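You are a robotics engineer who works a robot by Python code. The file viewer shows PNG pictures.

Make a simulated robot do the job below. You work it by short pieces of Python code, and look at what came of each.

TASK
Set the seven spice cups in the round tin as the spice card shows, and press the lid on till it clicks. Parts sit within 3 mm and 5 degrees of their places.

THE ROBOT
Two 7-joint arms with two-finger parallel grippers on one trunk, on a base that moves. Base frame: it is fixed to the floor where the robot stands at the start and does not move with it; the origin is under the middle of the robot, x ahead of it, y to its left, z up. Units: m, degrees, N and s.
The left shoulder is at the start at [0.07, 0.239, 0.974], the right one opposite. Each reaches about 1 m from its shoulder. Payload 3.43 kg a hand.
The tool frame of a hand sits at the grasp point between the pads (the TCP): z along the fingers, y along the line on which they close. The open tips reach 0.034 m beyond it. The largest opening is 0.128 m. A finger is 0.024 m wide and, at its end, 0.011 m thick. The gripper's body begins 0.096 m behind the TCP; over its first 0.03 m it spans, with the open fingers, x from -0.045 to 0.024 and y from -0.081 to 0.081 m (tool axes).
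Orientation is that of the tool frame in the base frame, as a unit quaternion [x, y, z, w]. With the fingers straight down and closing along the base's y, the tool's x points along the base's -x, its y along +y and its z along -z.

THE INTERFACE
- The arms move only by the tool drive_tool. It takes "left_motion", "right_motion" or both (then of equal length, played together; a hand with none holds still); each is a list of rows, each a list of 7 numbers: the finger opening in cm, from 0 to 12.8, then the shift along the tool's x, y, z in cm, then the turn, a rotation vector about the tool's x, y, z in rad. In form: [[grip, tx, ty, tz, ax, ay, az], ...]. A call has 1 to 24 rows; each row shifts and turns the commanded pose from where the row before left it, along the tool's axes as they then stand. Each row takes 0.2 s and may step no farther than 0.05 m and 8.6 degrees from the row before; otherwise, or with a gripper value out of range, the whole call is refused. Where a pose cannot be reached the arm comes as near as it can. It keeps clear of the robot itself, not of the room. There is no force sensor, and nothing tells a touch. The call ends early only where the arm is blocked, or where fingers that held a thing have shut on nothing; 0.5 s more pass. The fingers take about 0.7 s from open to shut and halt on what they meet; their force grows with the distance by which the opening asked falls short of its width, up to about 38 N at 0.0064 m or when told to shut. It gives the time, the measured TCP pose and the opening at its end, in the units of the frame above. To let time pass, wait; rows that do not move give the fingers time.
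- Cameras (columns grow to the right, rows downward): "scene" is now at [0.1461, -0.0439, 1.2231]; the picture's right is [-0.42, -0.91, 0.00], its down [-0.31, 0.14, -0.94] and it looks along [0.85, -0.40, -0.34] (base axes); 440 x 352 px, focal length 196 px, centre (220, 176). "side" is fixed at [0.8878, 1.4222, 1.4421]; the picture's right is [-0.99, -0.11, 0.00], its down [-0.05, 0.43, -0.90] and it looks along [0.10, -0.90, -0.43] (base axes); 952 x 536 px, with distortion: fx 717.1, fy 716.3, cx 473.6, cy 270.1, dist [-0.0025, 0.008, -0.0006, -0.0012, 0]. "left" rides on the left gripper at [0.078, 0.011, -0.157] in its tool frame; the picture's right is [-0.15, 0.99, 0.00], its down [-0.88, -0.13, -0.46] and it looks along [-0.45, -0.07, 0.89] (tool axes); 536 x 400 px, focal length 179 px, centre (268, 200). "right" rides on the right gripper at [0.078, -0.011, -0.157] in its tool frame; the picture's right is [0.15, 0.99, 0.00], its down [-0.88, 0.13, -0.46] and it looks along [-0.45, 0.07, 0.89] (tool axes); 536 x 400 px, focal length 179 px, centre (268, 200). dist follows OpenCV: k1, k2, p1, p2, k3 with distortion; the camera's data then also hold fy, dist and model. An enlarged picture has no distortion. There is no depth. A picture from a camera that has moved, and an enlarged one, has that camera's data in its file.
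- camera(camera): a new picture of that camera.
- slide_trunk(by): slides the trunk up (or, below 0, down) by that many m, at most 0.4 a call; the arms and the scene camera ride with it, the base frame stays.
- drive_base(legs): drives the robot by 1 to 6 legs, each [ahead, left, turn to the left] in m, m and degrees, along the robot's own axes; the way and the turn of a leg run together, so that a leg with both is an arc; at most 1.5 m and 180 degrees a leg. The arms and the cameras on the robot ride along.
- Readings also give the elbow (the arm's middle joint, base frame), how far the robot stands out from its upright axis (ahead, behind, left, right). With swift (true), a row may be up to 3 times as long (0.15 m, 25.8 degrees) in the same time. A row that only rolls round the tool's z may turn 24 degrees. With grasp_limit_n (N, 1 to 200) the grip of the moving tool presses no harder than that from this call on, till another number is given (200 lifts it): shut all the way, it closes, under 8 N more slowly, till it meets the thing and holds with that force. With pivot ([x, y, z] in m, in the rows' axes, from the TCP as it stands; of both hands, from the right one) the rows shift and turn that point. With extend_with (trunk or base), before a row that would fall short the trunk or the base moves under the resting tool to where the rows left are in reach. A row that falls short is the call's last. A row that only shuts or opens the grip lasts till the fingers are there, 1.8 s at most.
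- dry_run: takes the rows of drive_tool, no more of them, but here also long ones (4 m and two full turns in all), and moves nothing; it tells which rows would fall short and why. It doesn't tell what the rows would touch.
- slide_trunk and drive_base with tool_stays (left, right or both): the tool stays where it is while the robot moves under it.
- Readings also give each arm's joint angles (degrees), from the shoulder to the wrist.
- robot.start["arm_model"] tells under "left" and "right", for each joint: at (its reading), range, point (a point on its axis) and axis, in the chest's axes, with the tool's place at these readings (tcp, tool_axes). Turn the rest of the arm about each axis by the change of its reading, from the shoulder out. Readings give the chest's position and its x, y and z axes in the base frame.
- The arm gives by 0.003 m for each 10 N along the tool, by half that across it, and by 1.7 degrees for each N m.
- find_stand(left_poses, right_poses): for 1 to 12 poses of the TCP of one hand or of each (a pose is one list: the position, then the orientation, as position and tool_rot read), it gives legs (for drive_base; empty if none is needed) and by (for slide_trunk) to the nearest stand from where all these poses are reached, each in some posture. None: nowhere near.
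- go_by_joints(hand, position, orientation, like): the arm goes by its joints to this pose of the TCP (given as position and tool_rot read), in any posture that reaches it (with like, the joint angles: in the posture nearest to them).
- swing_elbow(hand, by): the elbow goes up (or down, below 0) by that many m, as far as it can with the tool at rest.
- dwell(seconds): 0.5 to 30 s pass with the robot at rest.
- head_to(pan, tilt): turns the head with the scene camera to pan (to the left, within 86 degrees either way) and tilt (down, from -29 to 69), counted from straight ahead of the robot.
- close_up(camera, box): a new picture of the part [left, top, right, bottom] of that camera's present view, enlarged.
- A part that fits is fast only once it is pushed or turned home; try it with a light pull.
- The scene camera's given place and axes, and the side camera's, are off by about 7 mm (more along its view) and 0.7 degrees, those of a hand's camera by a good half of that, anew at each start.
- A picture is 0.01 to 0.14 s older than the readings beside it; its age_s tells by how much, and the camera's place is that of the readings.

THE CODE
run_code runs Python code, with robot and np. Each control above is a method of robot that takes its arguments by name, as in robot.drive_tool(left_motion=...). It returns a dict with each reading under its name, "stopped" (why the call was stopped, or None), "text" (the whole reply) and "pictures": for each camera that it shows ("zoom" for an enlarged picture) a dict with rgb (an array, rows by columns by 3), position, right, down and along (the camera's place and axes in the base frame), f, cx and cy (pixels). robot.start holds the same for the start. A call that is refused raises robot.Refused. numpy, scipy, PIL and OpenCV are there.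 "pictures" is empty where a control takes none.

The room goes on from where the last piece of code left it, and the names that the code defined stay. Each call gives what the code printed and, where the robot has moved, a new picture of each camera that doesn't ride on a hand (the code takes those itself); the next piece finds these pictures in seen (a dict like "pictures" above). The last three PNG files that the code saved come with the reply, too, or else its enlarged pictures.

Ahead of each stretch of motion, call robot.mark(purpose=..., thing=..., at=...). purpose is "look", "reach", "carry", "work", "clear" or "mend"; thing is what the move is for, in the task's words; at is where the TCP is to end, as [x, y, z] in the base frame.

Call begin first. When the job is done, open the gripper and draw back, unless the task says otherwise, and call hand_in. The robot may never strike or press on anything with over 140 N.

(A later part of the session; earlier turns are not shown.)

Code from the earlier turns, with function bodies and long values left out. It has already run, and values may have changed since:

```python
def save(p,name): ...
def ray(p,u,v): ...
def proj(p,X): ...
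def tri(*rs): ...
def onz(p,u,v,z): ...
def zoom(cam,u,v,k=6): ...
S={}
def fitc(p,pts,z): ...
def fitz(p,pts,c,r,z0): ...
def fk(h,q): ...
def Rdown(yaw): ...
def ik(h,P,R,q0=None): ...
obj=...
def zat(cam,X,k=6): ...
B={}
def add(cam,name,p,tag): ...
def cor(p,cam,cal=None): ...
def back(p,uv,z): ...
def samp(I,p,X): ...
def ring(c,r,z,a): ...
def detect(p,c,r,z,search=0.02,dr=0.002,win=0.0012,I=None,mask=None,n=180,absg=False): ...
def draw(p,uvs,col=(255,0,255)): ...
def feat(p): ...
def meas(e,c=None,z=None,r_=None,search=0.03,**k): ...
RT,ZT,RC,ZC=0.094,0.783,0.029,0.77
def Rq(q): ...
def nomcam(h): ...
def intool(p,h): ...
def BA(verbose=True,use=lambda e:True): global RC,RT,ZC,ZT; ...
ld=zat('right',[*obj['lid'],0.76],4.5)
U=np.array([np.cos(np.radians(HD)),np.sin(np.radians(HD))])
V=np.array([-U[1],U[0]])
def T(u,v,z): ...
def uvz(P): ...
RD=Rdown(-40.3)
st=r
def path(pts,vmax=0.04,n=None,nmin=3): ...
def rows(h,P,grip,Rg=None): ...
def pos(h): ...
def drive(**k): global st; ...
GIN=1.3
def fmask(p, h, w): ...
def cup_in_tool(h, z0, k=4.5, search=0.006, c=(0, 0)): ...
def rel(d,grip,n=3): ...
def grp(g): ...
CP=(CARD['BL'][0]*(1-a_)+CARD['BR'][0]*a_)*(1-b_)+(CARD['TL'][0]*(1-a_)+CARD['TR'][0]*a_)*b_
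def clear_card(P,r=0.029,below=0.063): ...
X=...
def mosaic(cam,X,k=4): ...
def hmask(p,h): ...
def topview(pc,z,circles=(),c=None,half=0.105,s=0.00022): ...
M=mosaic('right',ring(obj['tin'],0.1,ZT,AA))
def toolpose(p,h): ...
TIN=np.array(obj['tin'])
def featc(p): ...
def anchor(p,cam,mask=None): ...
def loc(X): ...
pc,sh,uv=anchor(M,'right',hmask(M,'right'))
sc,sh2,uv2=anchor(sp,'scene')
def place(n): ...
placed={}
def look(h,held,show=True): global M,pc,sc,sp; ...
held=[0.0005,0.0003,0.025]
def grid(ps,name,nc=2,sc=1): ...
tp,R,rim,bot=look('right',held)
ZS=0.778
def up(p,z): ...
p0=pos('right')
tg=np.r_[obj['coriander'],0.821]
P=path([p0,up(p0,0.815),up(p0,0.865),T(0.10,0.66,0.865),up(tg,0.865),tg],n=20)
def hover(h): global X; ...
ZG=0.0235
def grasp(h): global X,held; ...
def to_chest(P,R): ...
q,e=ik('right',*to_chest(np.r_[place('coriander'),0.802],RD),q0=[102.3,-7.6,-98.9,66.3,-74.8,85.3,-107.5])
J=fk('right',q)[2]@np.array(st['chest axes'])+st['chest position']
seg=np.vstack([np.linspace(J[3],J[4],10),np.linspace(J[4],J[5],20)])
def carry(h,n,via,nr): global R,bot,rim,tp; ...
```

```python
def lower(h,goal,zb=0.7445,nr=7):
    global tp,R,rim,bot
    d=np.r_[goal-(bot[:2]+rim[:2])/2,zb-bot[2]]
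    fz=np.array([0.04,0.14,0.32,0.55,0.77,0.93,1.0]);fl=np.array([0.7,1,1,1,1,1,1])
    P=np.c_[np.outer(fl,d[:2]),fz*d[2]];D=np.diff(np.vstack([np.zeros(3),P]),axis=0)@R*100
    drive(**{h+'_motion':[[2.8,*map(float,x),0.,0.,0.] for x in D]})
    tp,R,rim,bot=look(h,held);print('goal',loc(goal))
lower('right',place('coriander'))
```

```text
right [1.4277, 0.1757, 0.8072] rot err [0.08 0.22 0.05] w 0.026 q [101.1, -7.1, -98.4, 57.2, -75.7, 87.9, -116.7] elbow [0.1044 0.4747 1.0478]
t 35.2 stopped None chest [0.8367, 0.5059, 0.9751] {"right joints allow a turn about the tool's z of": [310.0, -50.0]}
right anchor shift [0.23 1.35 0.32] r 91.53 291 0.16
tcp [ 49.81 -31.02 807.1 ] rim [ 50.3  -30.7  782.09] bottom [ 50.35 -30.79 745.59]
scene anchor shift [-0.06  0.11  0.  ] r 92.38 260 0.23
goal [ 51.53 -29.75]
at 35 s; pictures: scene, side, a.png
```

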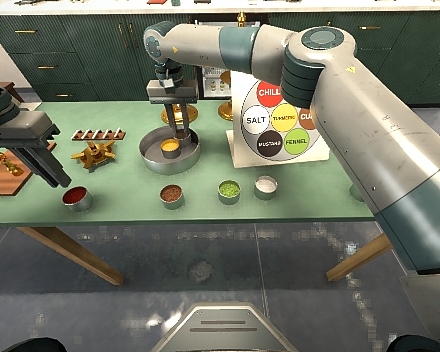

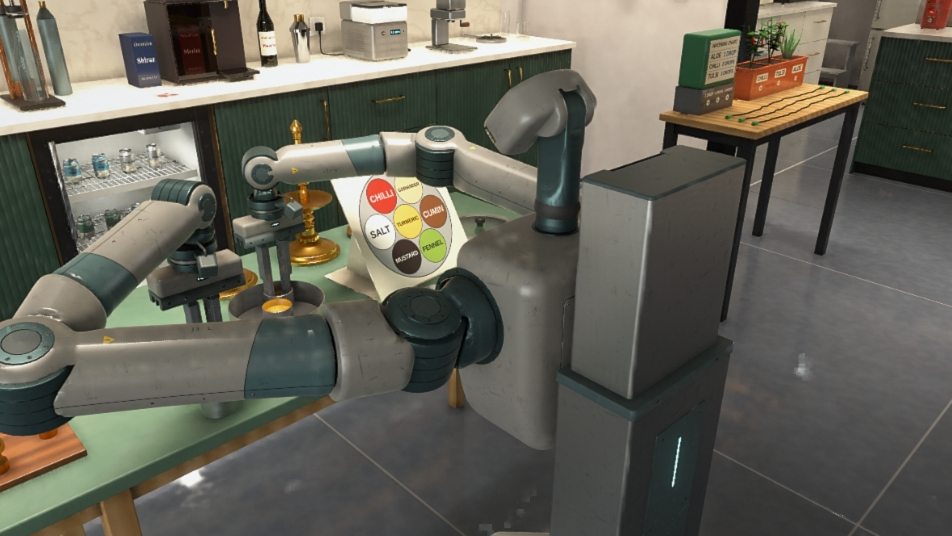

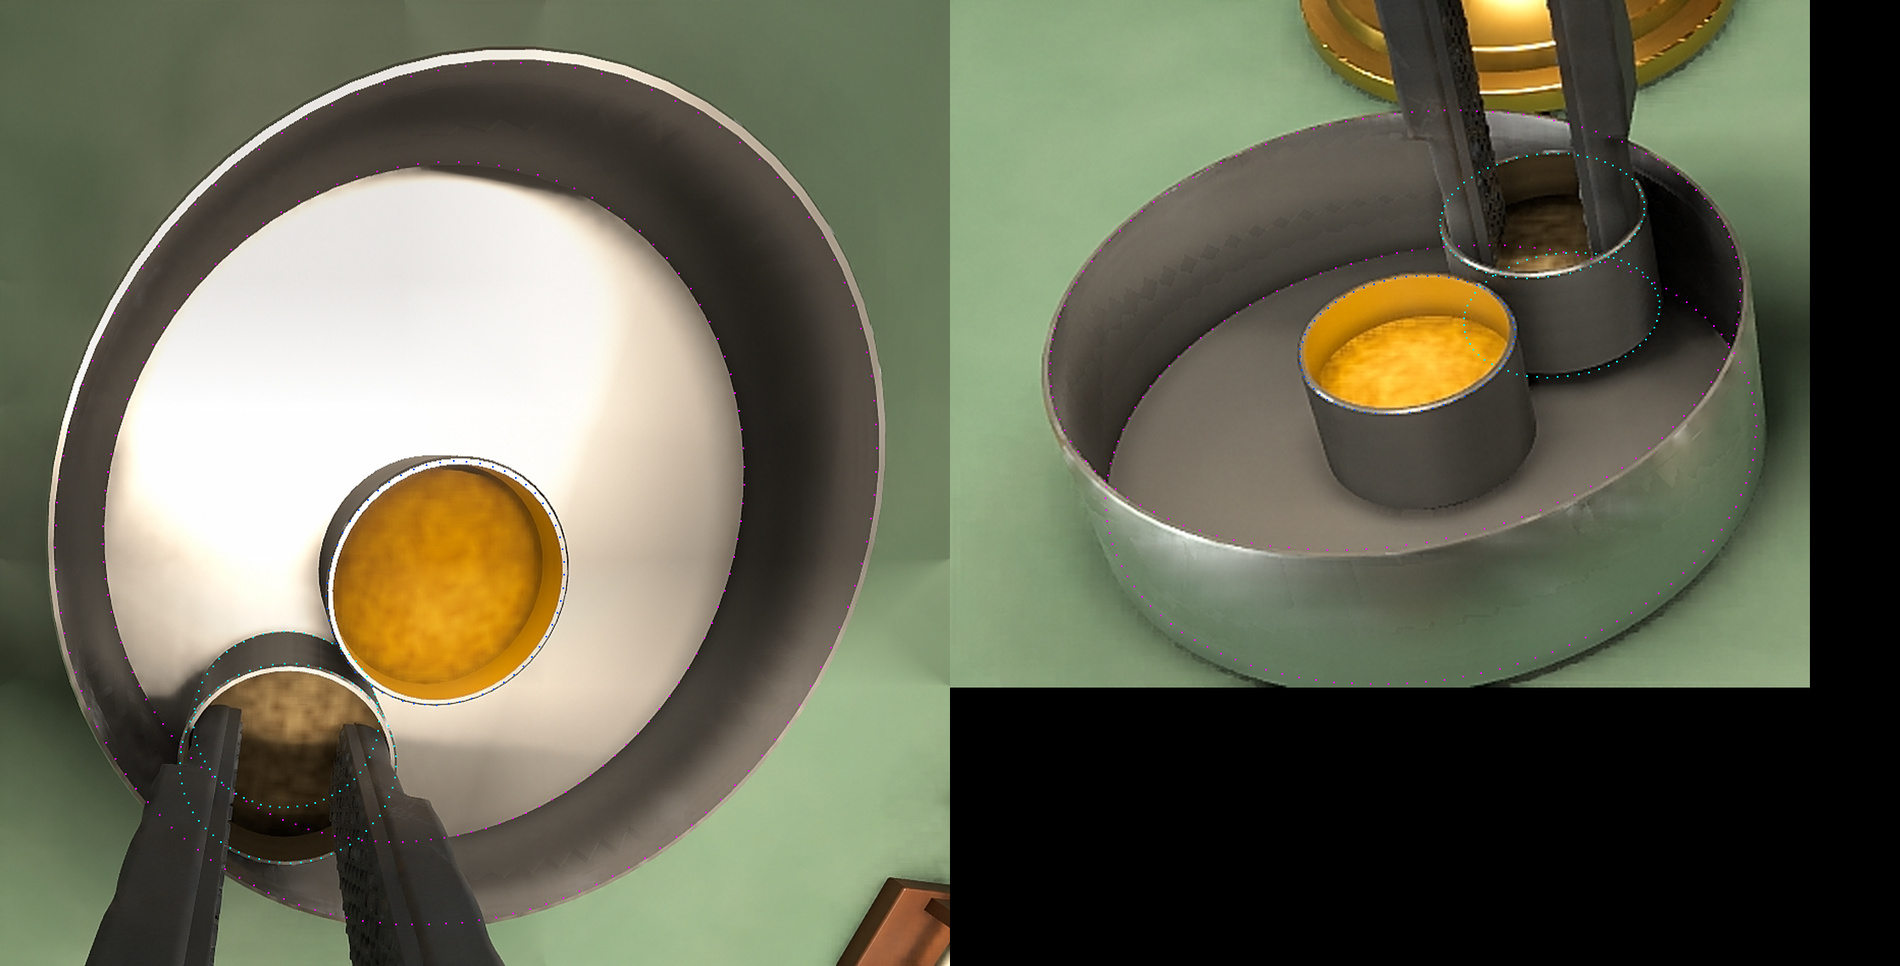

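```python
def survey(q,mask=None,names=None,upd=True):
    a=np.asarray(q['rgb']).astype(np.float32)+25;out={}
    for n in names or list(placed):
        try:
            if n=='salt': x,uv,s=detect(q,placed[n],0.0285,ZS,search=0.003,dr=0.0004,I=np.log(a[...,2]),mask=mask,win=0.0008)
            else: x,uv,s=detect(q,placed[n],0.0271,ZS,search=0.003,dr=0.0004,I=-np.log(a[...,2]),mask=mask,win=0.0008)
        except Exception as ex: print(n,'not found');continue
        l=loc(x[:2]);print('  %-10s'%n,l,'off',np.round(l-loc(place(n)),2),'r',round(x[2]*1000,2),'n',len(uv),'sd',round(s*1000,2));out[n]=x[:2]
        if upd and len(uv)>40: placed[n]=x[:2]
    return out
def setdown(h,n,goal):
    global tp,R,rim,bot
    d=np.r_[goal-(bot[:2]+rim[:2])/2,0.7410-bot[2]]
    P=np.c_[np.outer([1,1],d[:2]),np.array([0.3,1])*d[2]];D=np.diff(np.vstack([np.zeros(3),P]),axis=0)@R*100
    drive(**{h+'_motion':[[2.8,*map(float,x),0.,0.,0.] for x in D]+grp(2.8)+grp(GIN)})
    placed[n]=goal.copy();tp,R,rim,bot=look(h,held);survey(pc,hmask(M,h));print('scene');survey(sc,upd=False)
setdown('right','coriander',place('coriander'))
```

```text
right [1.4286, 0.1772, 0.8019] rot err [0.12 0.32 0.05] w 0.0145 q [100.6, -7.3, -98.5, 56.6, -75.9, 87.8, -117.1] elbow [0.1004 0.477  1.049 ]
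t 36.8 stopped None chest [0.8367, 0.506, 0.9752] {"right joints allow a turn about the tool's z of": [310.0, -50.0]}
right anchor shift [ 0.75  0.62 -0.41] r 91.93 294 0.15
tcp [ 51.27 -30.48 801.73] rim [ 51.61 -30.16 776.71] bottom [ 51.45 -30.25 740.21]
scene anchor shift [0.1  0.07 0.  ] r 92.36 271 0.24
  turmeric   [-0.05  0.8 ] off [-0.05  0.8 ] r 27.49 n 180 sd 0.05
  coriander  [ 51.63 -30.48] off [ 0.1  -0.73] r 27.51 n 61 sd 0.05
scene
  turmeric   [1.47 0.9 ] off [1.47 0.9 ] r 26.74 n 168 sd 0.15
  coriander  [ 52.85 -30.25] off [ 1.32 -0.5 ] r 27.42 n 118 sd 0.15
at 37 s; pictures: scene, side, a.png
```

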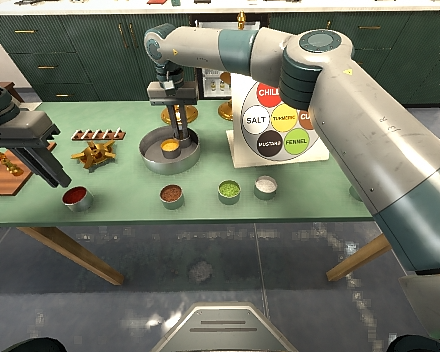

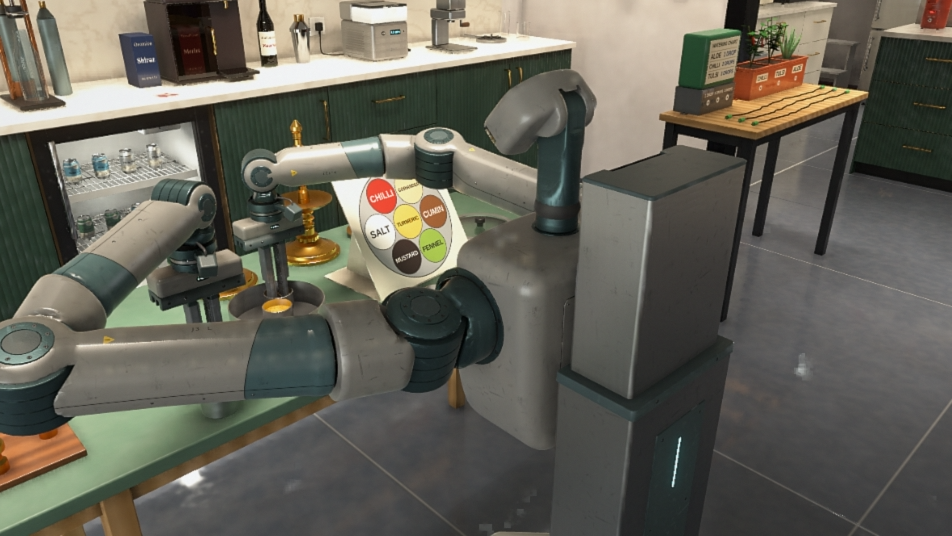

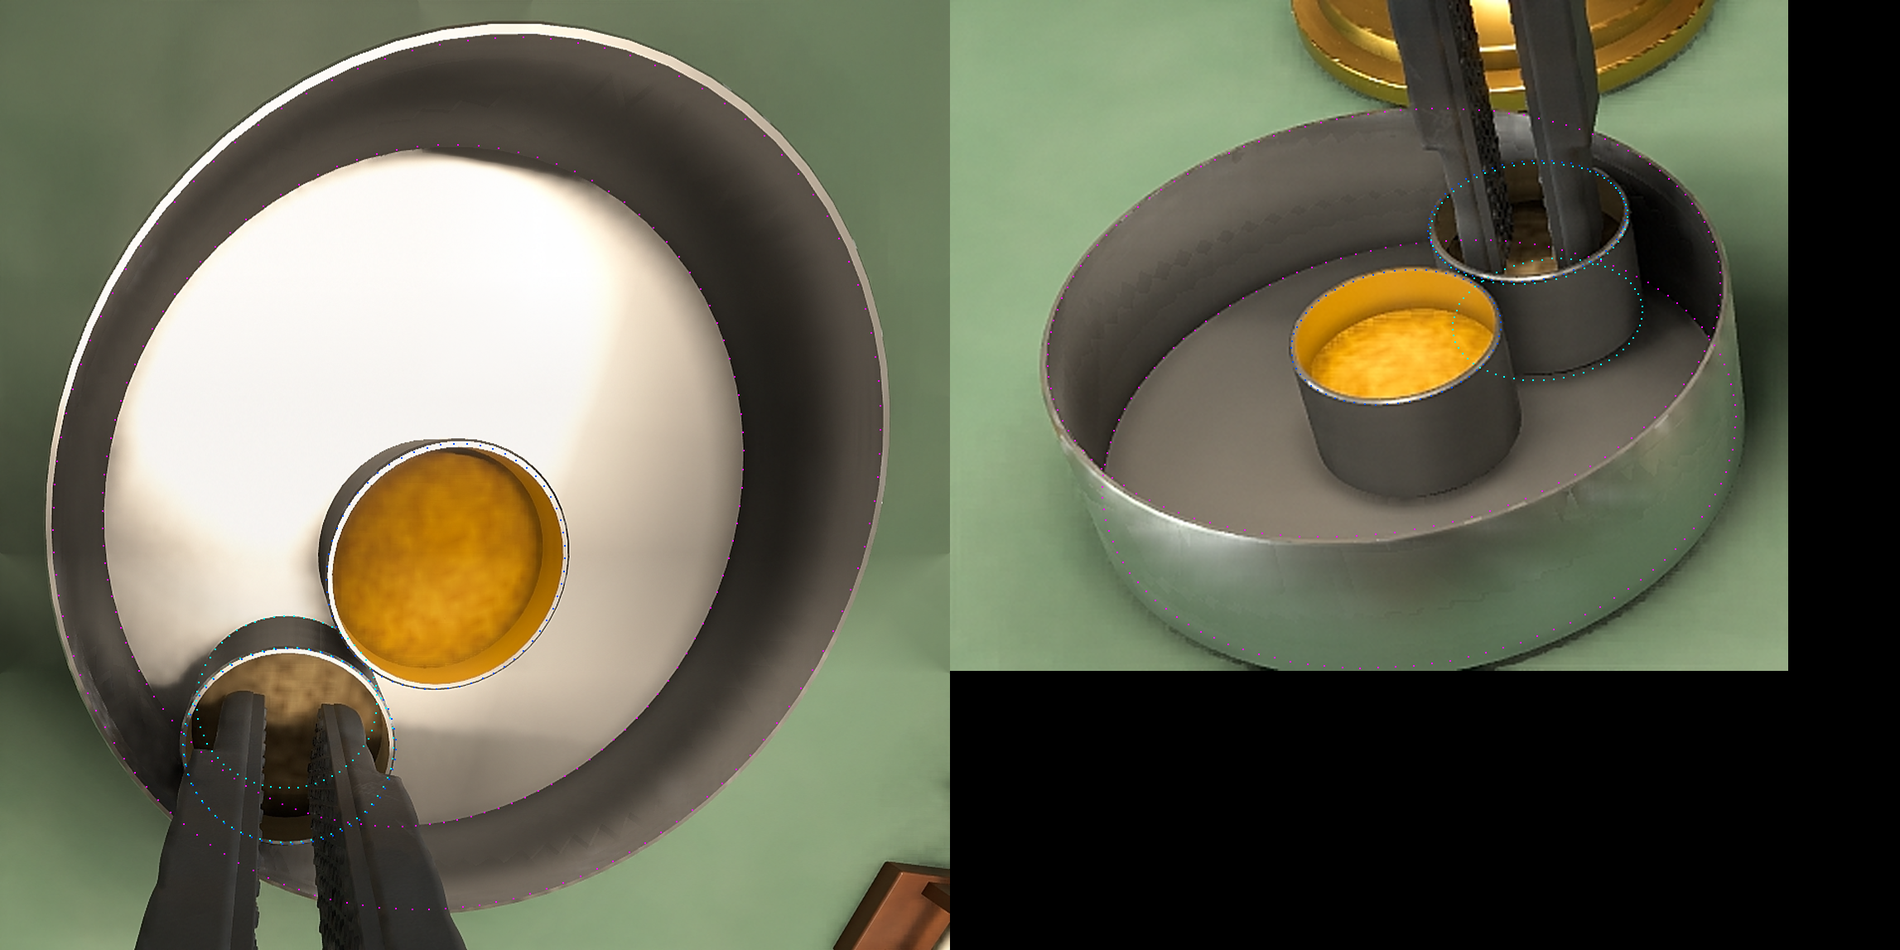

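```python
def fetch(h,n,via,nr):
    p0=pos(h);tg=np.r_[obj[n],0.823]
    P=path([p0,up(p0,0.815),up(p0,0.867),*via,up(tg,0.867),tg],n=nr);print('card',clear_card(P,0.025,0.035),'step',np.linalg.norm(np.diff(P,axis=0),axis=1).max())
    m=rows(h,P,GIN,RD);d=robot.dry_run(**{h+'_motion':m})
    assert 'every row' in d['text'] and min(clear_card(P,0.025,0.035))>0.025,d['text']
    robot.mark(purpose='reach',thing=n+' cup',at=[*map(float,obj[n]),0.798])
    drive(**{h+'_motion':m});print(tg);hover(h)
fetch('right','mustard',[T(0.10,0.68,0.867)],22)
```

```text
card (np.float64(0.088), np.float64(0.054)) step 0.0389993105194069
right [0.9344, -0.0745, 0.8235] rot err [-0.12 -0.32 -0.17] w 0.0145 q [111.1, 71.0, -100.2, 126.0, -79.0, 93.6, -125.2] elbow [-0.1529 -0.006   1.0308]
t 42.5 stopped None chest [0.8363, 0.505, 0.9737] {"right joints allow a turn about the tool's z of": [300.0, -40.0]}
[ 0.9331 -0.0743  0.823 ]
tcp by picture [ 0.9331 -0.0746  0.8221]
in tool: at z0 [ 1.6608  0.4738 48.1911] r 29.25 by radius [ 3.0209  0.2052 44.4369] 78 0.16
at 42 s; pictures: scene, side, a.png
```

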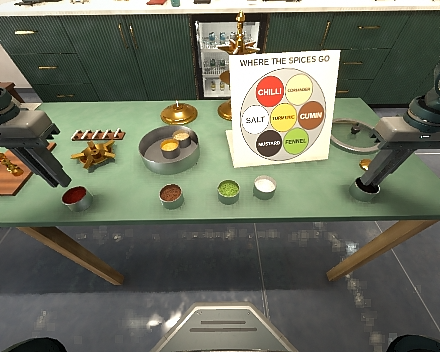

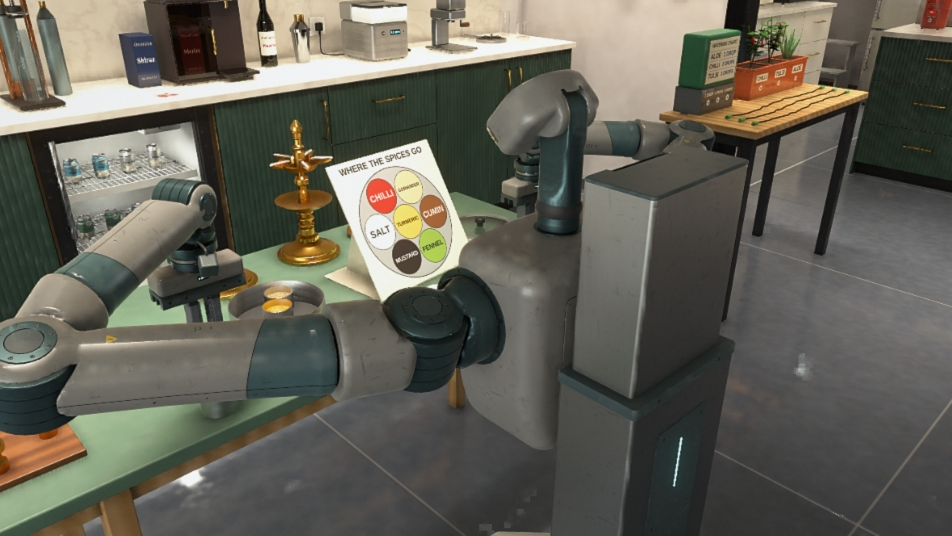

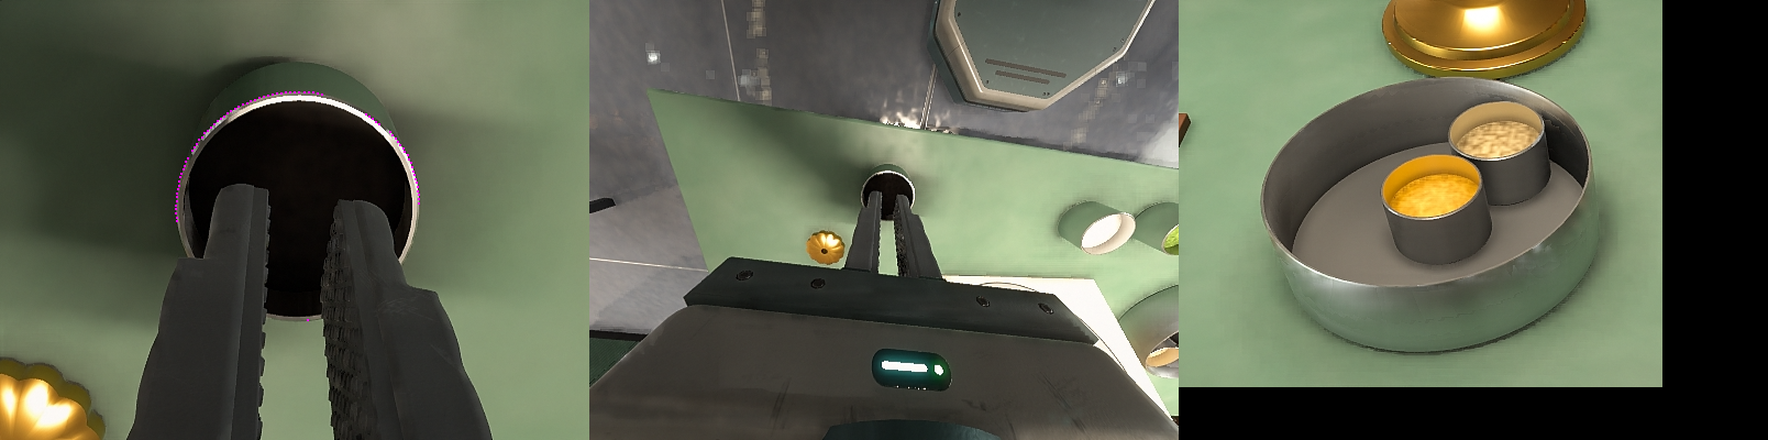

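```python
ZG=0.0243
def carry(h,n,via,nr):
    global tp,R,rim,bot
    assert 0.0235<st[h+'_gripper_width']<0.0268 and np.linalg.norm(held[:2])<0.002 and 0.021<held[2]<0.0275,'grip?'
    p0=pos(h);tg=np.r_[place(n),0.861]
    P=path([p0,up(p0,0.82),up(p0,0.882),*via,up(tg,0.884),tg],n=nr);print('card',clear_card(P),'step',np.linalg.norm(np.diff(P,axis=0),axis=1).max())
    m=rows(h,P,2.8,RD);d=robot.dry_run(**{h+'_motion':m})
    assert 'every row' in d['text'] and min(clear_card(P))>0.025,d['text']
    robot.mark(purpose='carry',thing=n+' cup',at=[*map(float,place(n)),0.803])
    drive(**{h+'_motion':m})
    tp,R,rim,bot=look(h,held);print('goal',loc(place(n)))
grasp('right')
carry('right','mustard',[T(0.10,0.66,0.884)],21)
```

```text
right [0.9341, -0.0735, 0.7984] rot err [-0.08 -0.22 -0.17] w 0.0257 q [108.4, 71.4, -101.0, 127.0, -81.6, 91.4, -124.9] elbow [-0.1547 -0.005   1.021 ]
t 43.7 stopped None chest [0.8363, 0.5051, 0.9737] {"right joints allow a turn about the tool's z of": [290.0, -40.0]}
in tool: at z0 [ 0.4686  0.4729 23.6953] r 28.88 by radius [ 0.9417  0.381  22.5668] 62 0.08
card (np.float64(0.089), np.float64(0.105)) step 0.04004272662502005
right [1.389, 0.2852, 0.86] rot err [ 0.03 -0.25 -0.06] w 0.0258 q [108.0, -9.5, -95.7, 70.6, -70.8, 87.7, -101.1] elbow [0.0827 0.4925 1.0984]
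t 49.2 stopped None chest [0.8352, 0.5062, 0.9729] {"right joints allow a turn about the tool's z of": [240.0, -70.0]}
right anchor shift [0.85 1.04 1.86] r 90.94 197 0.15
tcp [-49.94  27.33 859.46] rim [-50.29  27.85 835.77] bottom [-50.11  27.92 799.27]
scene anchor shift [ 0.42 -0.66  0.  ] r 92.19 242 0.26
goal [-51.53  29.75]
at 49 s; pictures: scene, side, b.png, a.png
```

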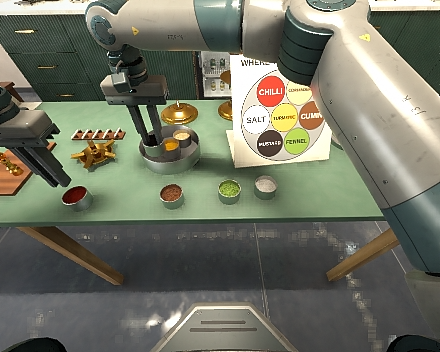

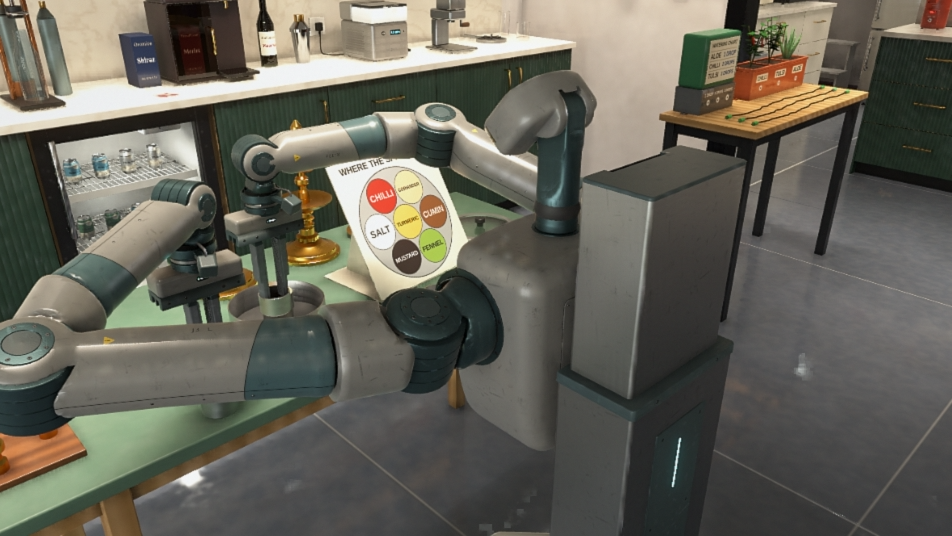

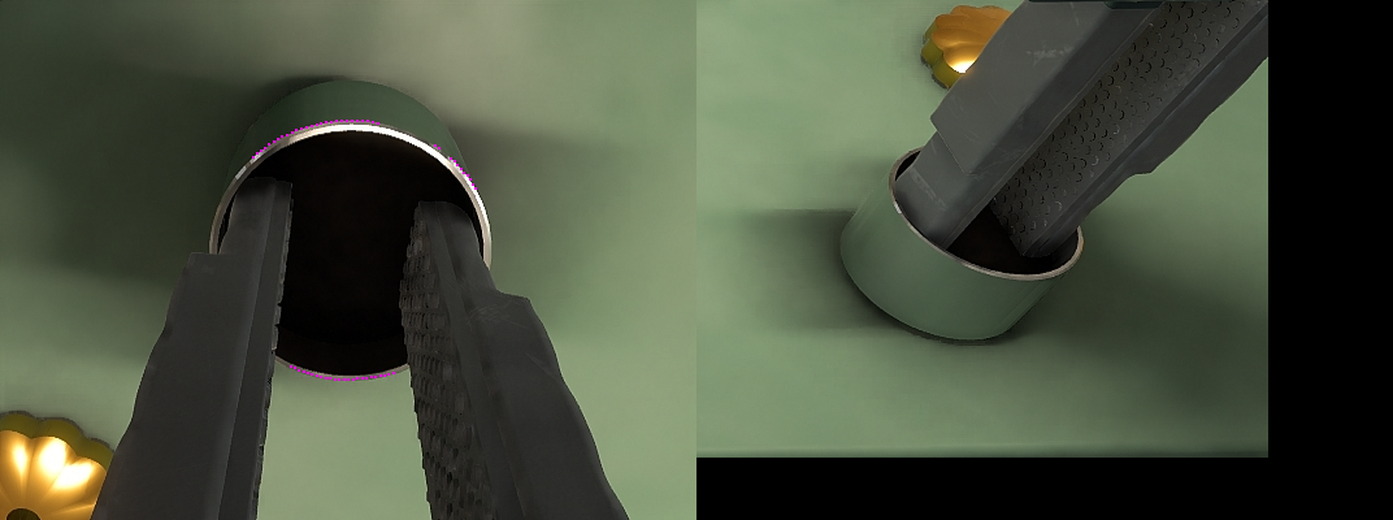

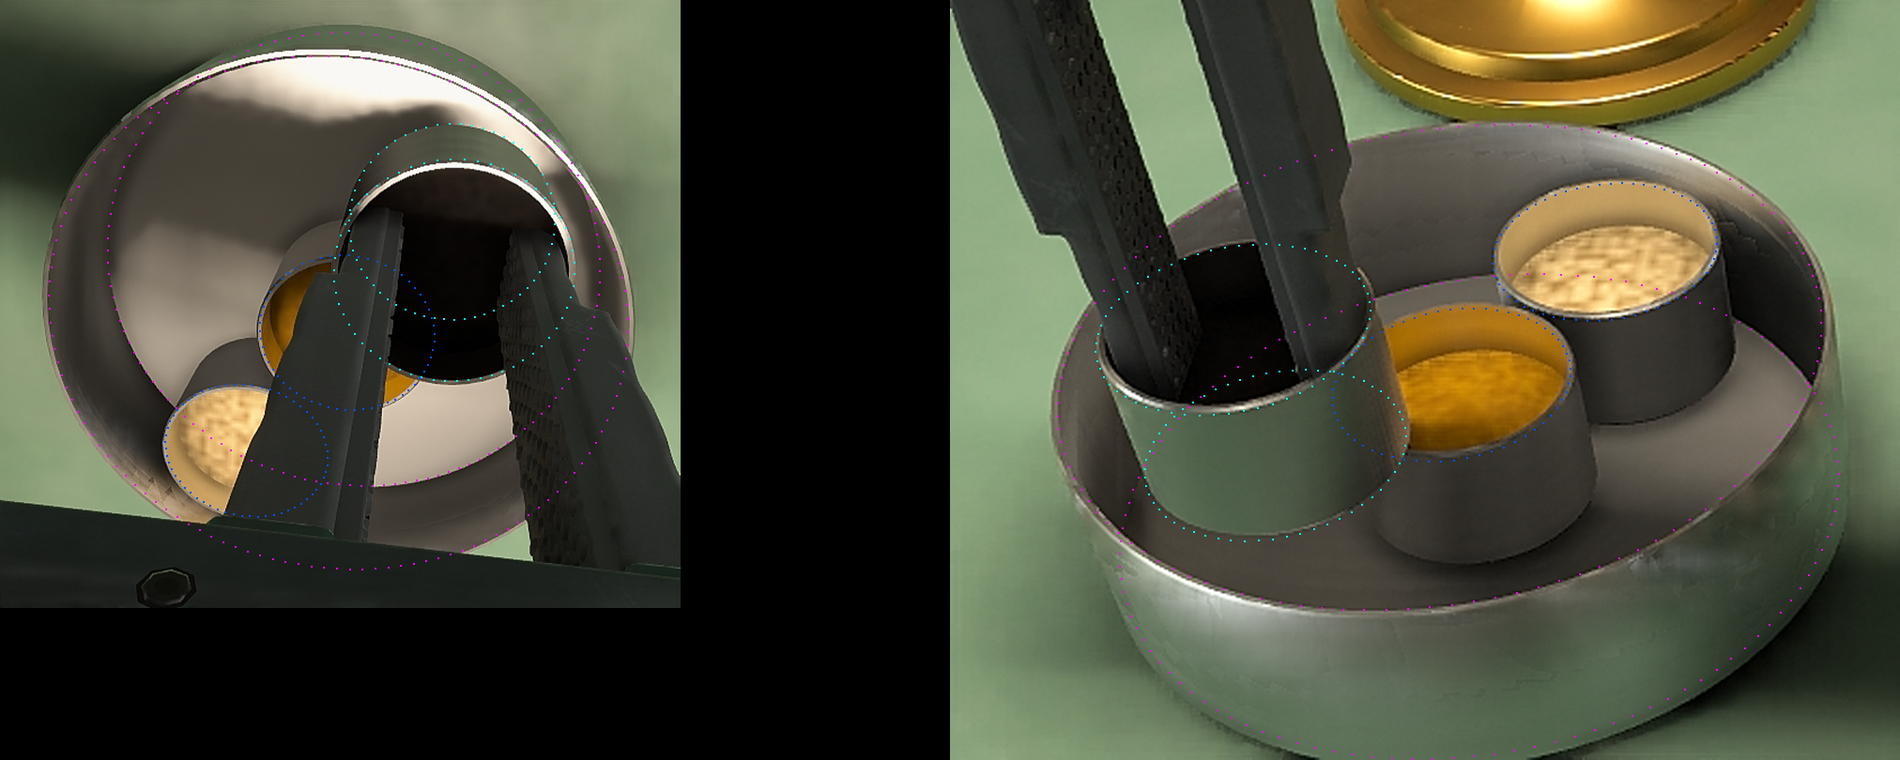

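```python
lower('right',place('mustard'));survey(pc,hmask(M,'right'),upd=False)
```

```text
right [1.3891, 0.289, 0.8044] rot err [ 0.03 -0.25 -0.17] w 0.0258 q [104.4, -9.7, -99.1, 72.8, -73.3, 83.3, -99.5] elbow [0.0938 0.4948 1.0724]
t 51.1 stopped None chest [0.8373, 0.5062, 0.9744] {"right joints allow a turn about the tool's z of": [250.0, -70.0]}
right anchor shift [1.46 0.45 0.27] r 91.55 131 0.18
tcp [-51.67  29.83 805.6 ] rim [-52.03  30.31 781.9 ] bottom [-51.88  30.31 745.4 ]
scene anchor shift [ 0.45 -0.65  0.  ] r 92.21 218 0.26
goal [-51.53  29.75]
  turmeric   [1.27 1.24] off [1.27 1.24] r 26.59 n 39 sd 0.06
  coriander  [42354.28 36482.28] off [42302.75 36512.03] r 55912.77 n 3 sd 0.11
at 51 s; pictures: scene, side, a.png
```

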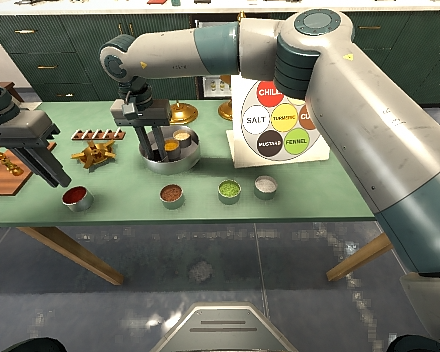

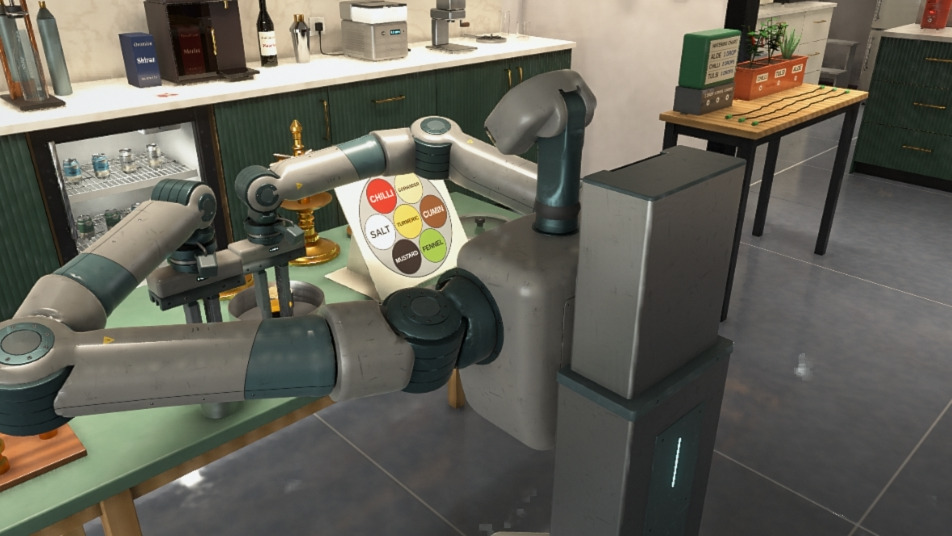

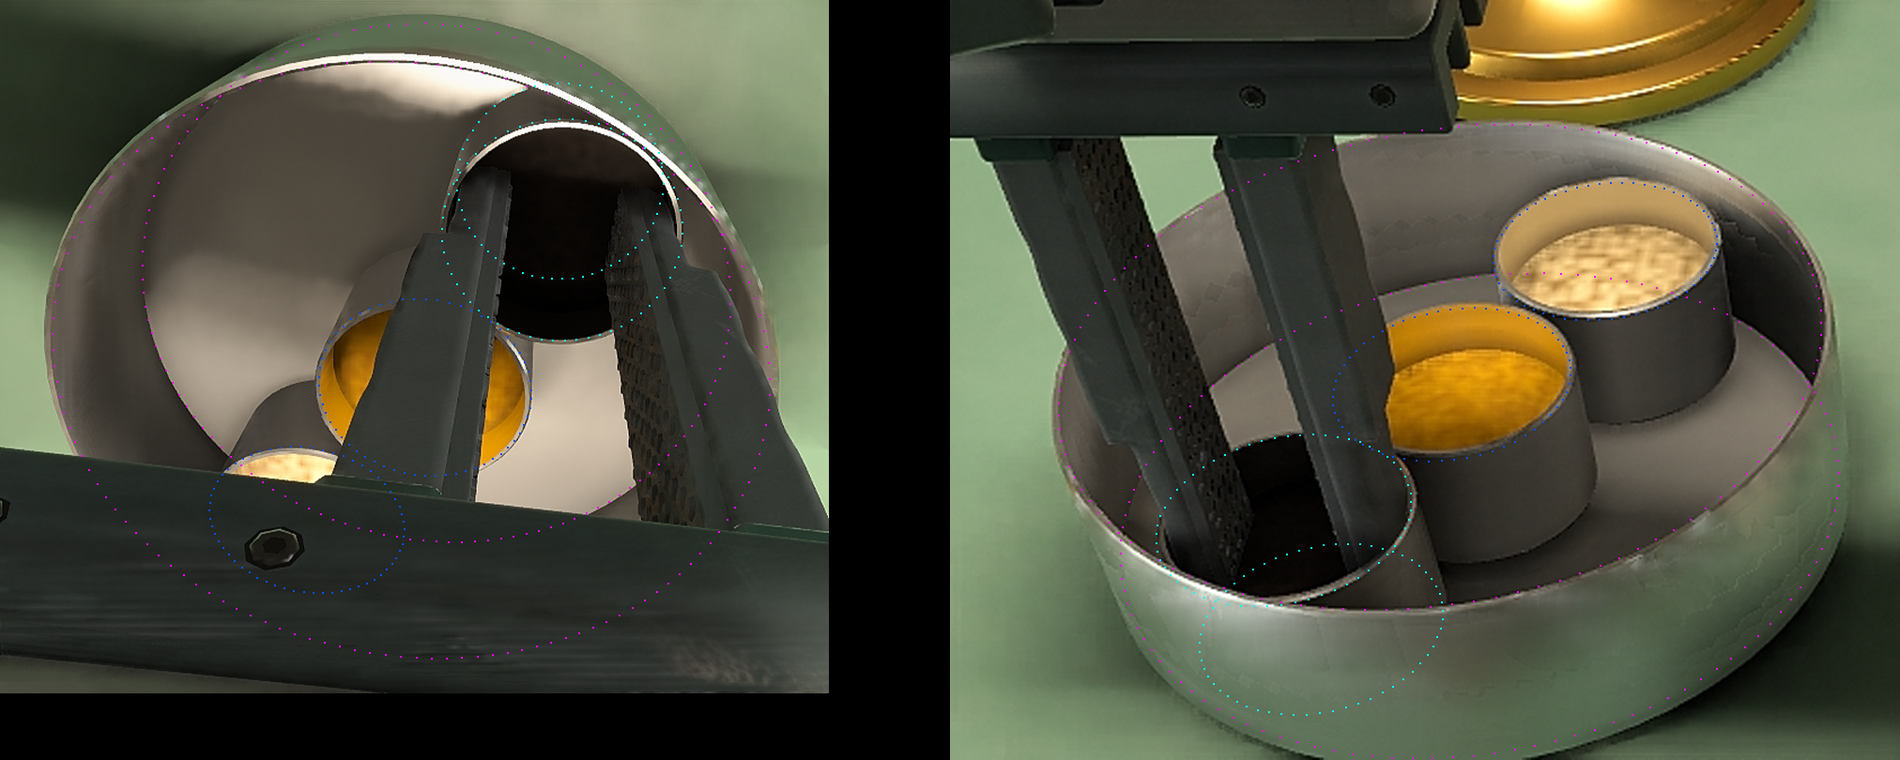

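```python
def survey(q,mask=None,names=None,upd=True):
    a=np.asarray(q['rgb']).astype(np.float32)+25;out={}
    for n in names or list(placed):
        try:
            if n=='salt': x,uv,s=detect(q,placed[n],0.0285,ZS,search=0.003,dr=0.0004,I=np.log(a[...,2]),mask=mask,win=0.0008)
            else: x,uv,s=detect(q,placed[n],0.0273,ZS,search=0.003,dr=0.0004,I=-np.log(a[...,2]),mask=mask,win=0.0008)
            assert len(uv)>35 and 0.026<x[2]<0.0295
        except Exception as ex: print('  ',n,'hidden');continue
        l=loc(x[:2]);print('  %-10s'%n,l,'off',np.round(l-loc(place(n)),2),'r',round(x[2]*1000,2),'n',len(uv),'sd',round(s*1000,2));out[n]=x[:2]
        if upd and len(uv)>110: placed[n]=x[:2]
    return out
setdown('right','mustard',place('mustard')-0.0002*U+0.0003*V)
```

```text
right [1.3888, 0.2888, 0.8014] rot err [ 0.04  0.11 -0.17] w 0.0144 q [104.1, -9.7, -99.2, 72.8, -73.4, 83.1, -99.6] elbow [0.0947 0.4929 1.0722]
t 52.7 stopped None chest [0.837, 0.5063, 0.9745] {"right joints allow a turn about the tool's z of": [250.0, -70.0]}
right anchor shift [ 1.25  0.57 -0.94] r 92.23 141 0.21
tcp [-51.74  29.43 800.91] rim [-52.13  29.9  777.21] bottom [-52.01  29.9  740.71]
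scene anchor shift [ 0.67 -0.59  0.  ] r 92.12 203 0.26
  turmeric   [0.68 0.38] off [0.68 0.38] r 27.21 n 44 sd 0.05
numpy/_core/_methods.py:222: RuntimeWarning: Degrees of freedom <= 0 for slice
  ret = _var(a, axis=axis, dtype=dtype, out=out, ddof=ddof,
numpy/_core/_methods.py:180: RuntimeWarning: invalid value encountered in divide
  arrmean = um.true_divide(arrmean, div, out=arrmean,
numpy/_core/_methods.py:214: RuntimeWarning: invalid value encountered in scalar divide
  ret = ret.dtype.type(ret / rcount)
   coriander hidden
  mustard    [-51.14  30.94] off [0.39 1.19] r 27.39 n 54 sd 0.04
scene
  turmeric   [2.34 0.72] off [2.34 0.72] r 26.81 n 127 sd 0.16
  coriander  [ 52.42 -30.41] off [ 0.89 -0.66] r 27.3 n 80 sd 0.18
  mustard    [-49.56  31.15] off [1.97 1.4 ] r 27.34 n 103 sd 0.12
at 53 s; pictures: scene, side, a.png
```

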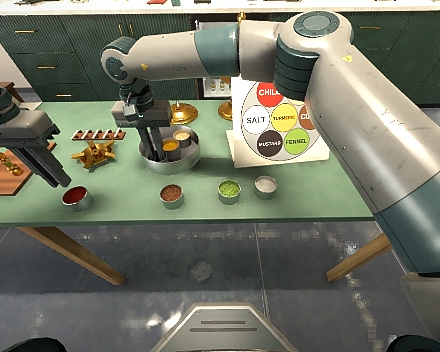

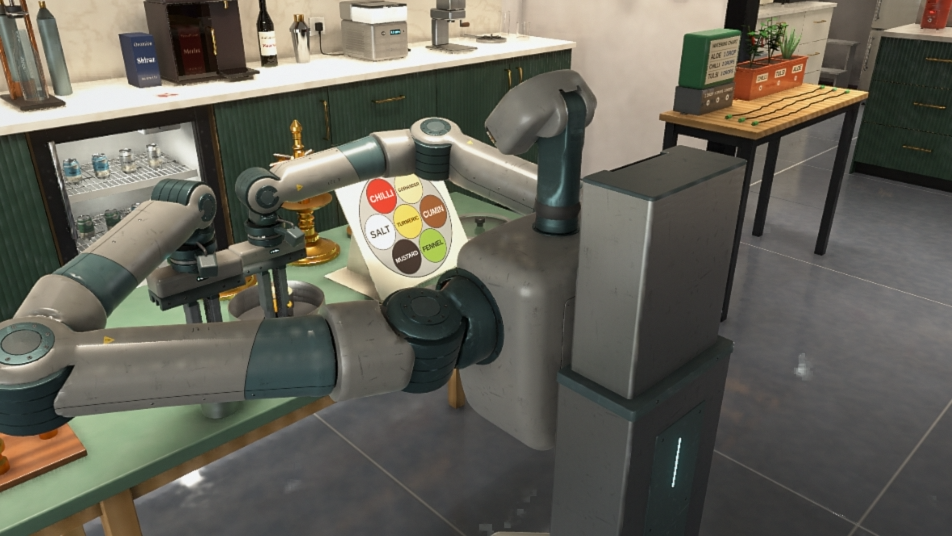

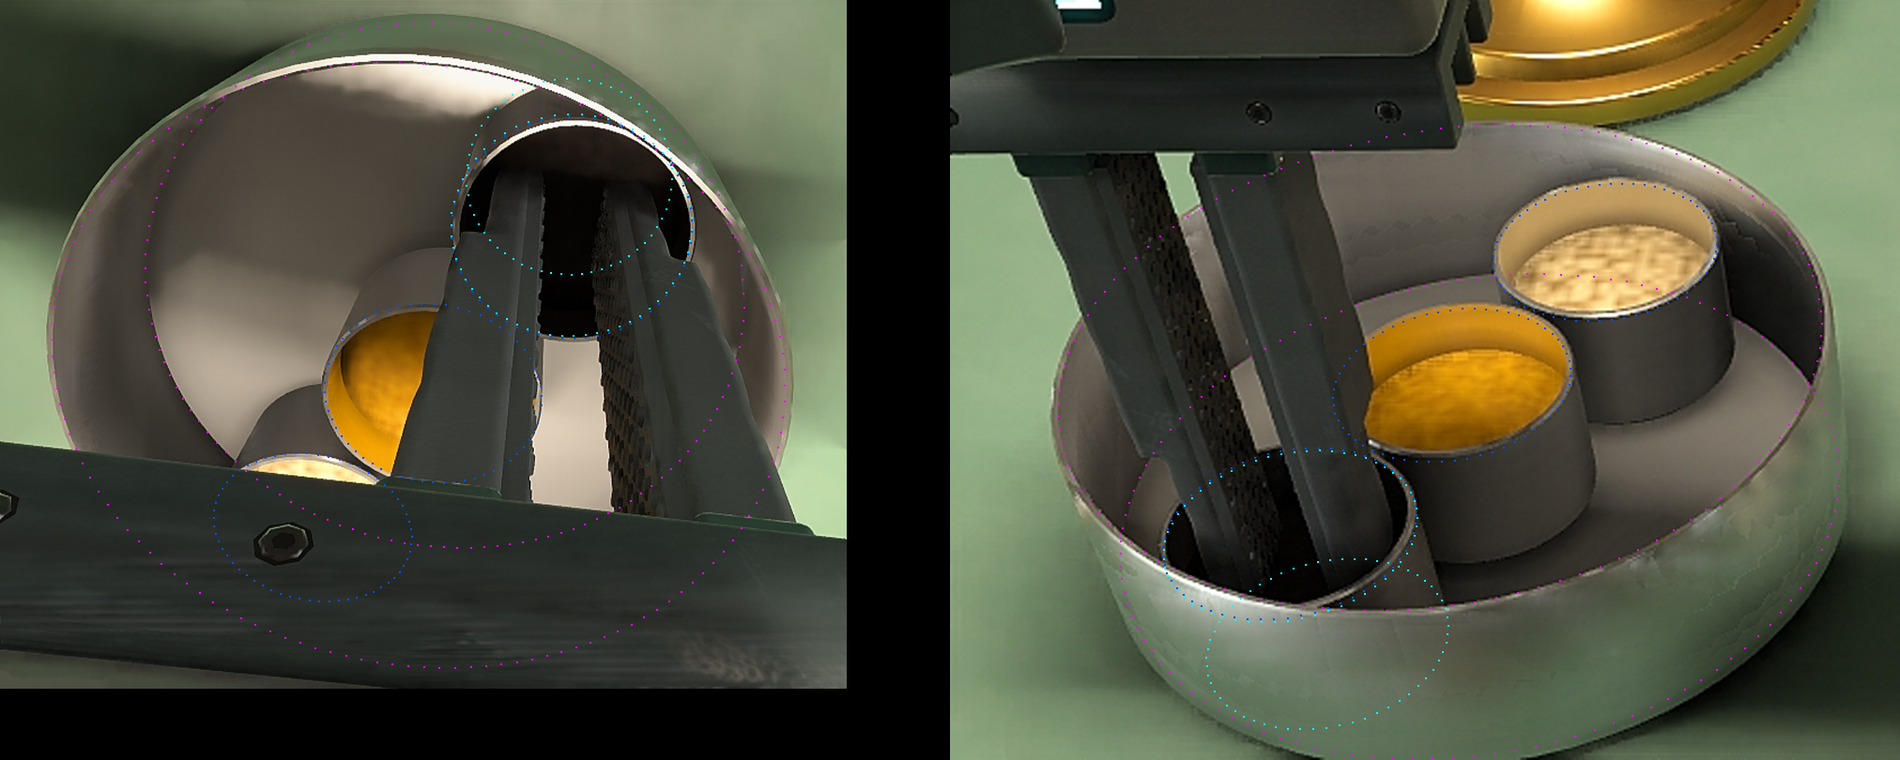

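```python
import warnings;warnings.filterwarnings('ignore')
placed['mustard']=place('mustard')+0.0003*U+0.0011*V
KN,e=tri(ray(cor(S['right'],'side'),265,78),ray(cor(ld,'right'),249,229.5),ray(cor(B['lid'],'scene'),236.5,130));print('knob',KN,uvz(KN),e)
p0=pos('right');tg=up(KN,0.845)
P=path([p0,up(p0,0.815),up(p0,0.87),T(0.10,0.62,0.87),T(0.11,0.19,0.87),up(tg,0.875),tg],n=24);print('card',clear_card(P,0.05,0.035),'step',np.linalg.norm(np.diff(P,axis=0),axis=1).max())
g=np.full(24,GIN);g[8:]=6.0
mR=rows('right',P,g,RD)
tL=np.r_[obj['chilli'],0.823];PL=np.vstack([np.tile(pos('left'),(19,1)),path([pos('left'),tL],n=5)]);mL=rows('left',PL,GIN,RD)
d=robot.dry_run(left_motion=mL,right_motion=mR);print(d['text'])
assert 'every row' in d['text'] and min(clear_card(P,0.05,0.035))>0.025
robot.mark(purpose='reach',thing='chilli cup (left hand) and lid (right hand)',at=[*map(float,obj['chilli']),0.798])
drive(left_motion=mL,right_motion=mR);print(tg,tL);hover('left')
```

```text
knob [ 1.0678 -0.3062  0.7724] [0.3211 0.158  0.7724] [0.0006, 0.0004, 0.0003]
card (np.float64(0.063), np.float64(0.053)) step 0.04659656730569514
every row is in reach
left [1.4047, 0.5152, 0.8232] rot err [ 0.07 -0.15  0.05] w 0.0133 q [103.6, 73.1, -90.0, 129.7, 101.3, -97.2, 57.3] elbow [-0.1552  1.2684  1.0102]
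right [1.065, -0.3048, 0.8471] rot err [ 0.    0.   -0.17] w 0.06 q [105.5, 48.5, -100.7, 66.5, -81.1, 94.7, -162.6] elbow [-0.0156  0.0917  1.0494]
t 58.6 stopped None chest [0.8346, 0.5052, 0.9728] {"left joints allow a turn about the tool's z of": [230.0, -110.0], "right joints allow a turn about the tool's z of": [340.0, -10.0]}
[ 1.0678 -0.3062  0.845 ] [1.4035 0.5169 0.823 ]
tcp by picture [1.406  0.5151 0.8238]
in tool: at z0 [ 2.3064  0.0934 48.8731] r 28.83 by radius [ 2.653   0.143  47.9333] 97 0.2
at 59 s; pictures: scene, side, a.png
```

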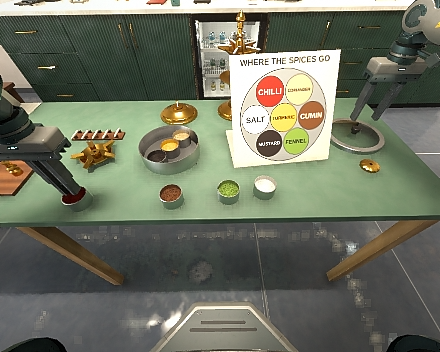

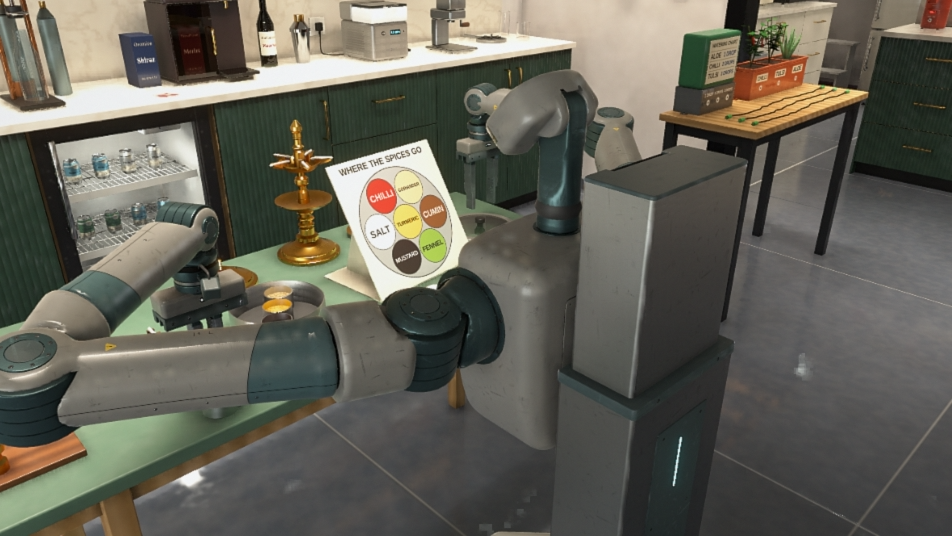

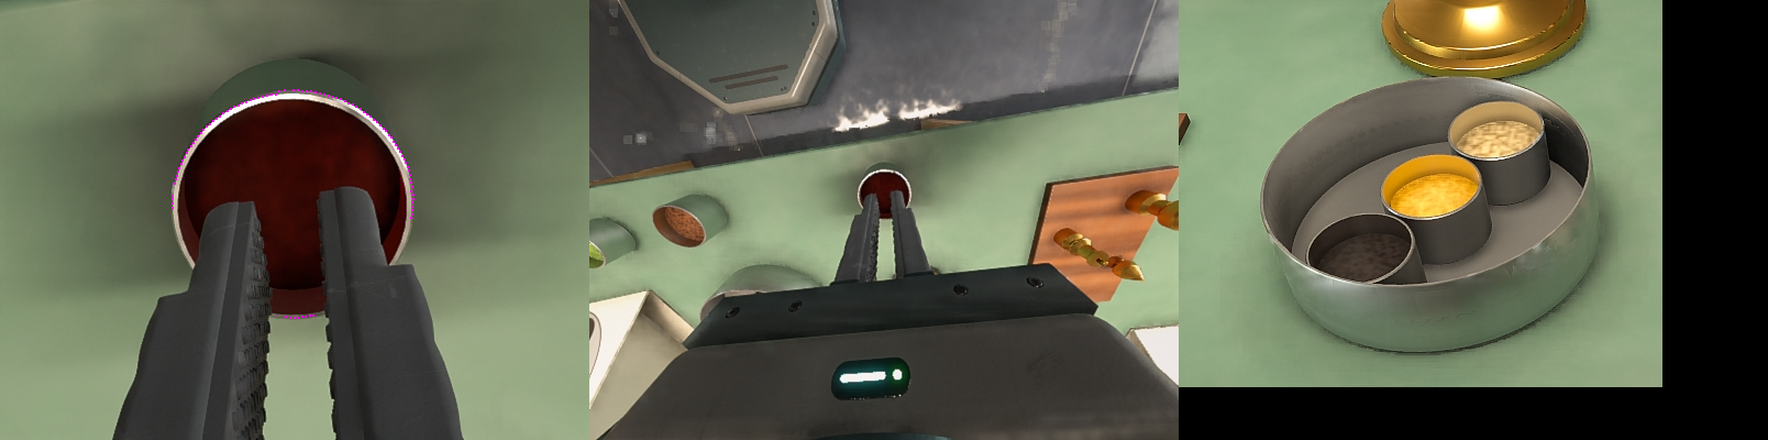

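```python
grasp('left')
carry('left','chilli',[],15)
survey(pc,hmask(M,'left'))
```

```text
left [1.4024, 0.5161, 0.8] rot err [-0.15 -0.07 -0.06] w 0.026 q [101.0, 73.7, -91.0, 130.9, 98.3, -95.2, 57.6] elbow [-0.1568  1.273   1.0033]
t 59.8 stopped None chest [0.8349, 0.5057, 0.9736] {"left joints allow a turn about the tool's z of": [230.0, -110.0]}
in tool: at z0 [-0.6871 -0.0651 25.0687] r 28.9 by radius [-0.1513  0.0096 23.8376] 64 0.16
card (np.float64(0.189), np.float64(0.124)) step 0.03132013486156848
left [1.469, 0.2232, 0.8613] rot err [ 0.    0.   -0.17] w 0.0258 q [102.4, 32.9, -90.8, 85.5, 99.9, -96.4, 53.2] elbow [0.0605 1.0741 1.0556]
t 63.4 stopped None chest [0.8356, 0.5039, 0.9746] {"left joints allow a turn about the tool's z of": [220.0, -120.0]}
left anchor shift [-0.8  -0.06 -0.86] r 92.05 288 0.08
tcp [ 51.95  31.62 860.54] rim [ 52.65  31.5  835.47] bottom [ 52.69  31.42 798.97]
scene anchor shift [ 0.34 -0.47  0.  ] r 92.13 263 0.26
goal [51.53 29.75]
  turmeric   [0.12 0.07] off [0.12 0.07] r 27.33 n 180 sd 0.05
  coriander  [ 51.69 -31.14] off [ 0.16 -1.39] r 27.43 n 130 sd 0.06
  mustard    [-51.9   30.59] off [-0.37  0.84] r 27.38 n 180 sd 0.05
at 63 s; pictures: scene, side, b.png, a.png
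```

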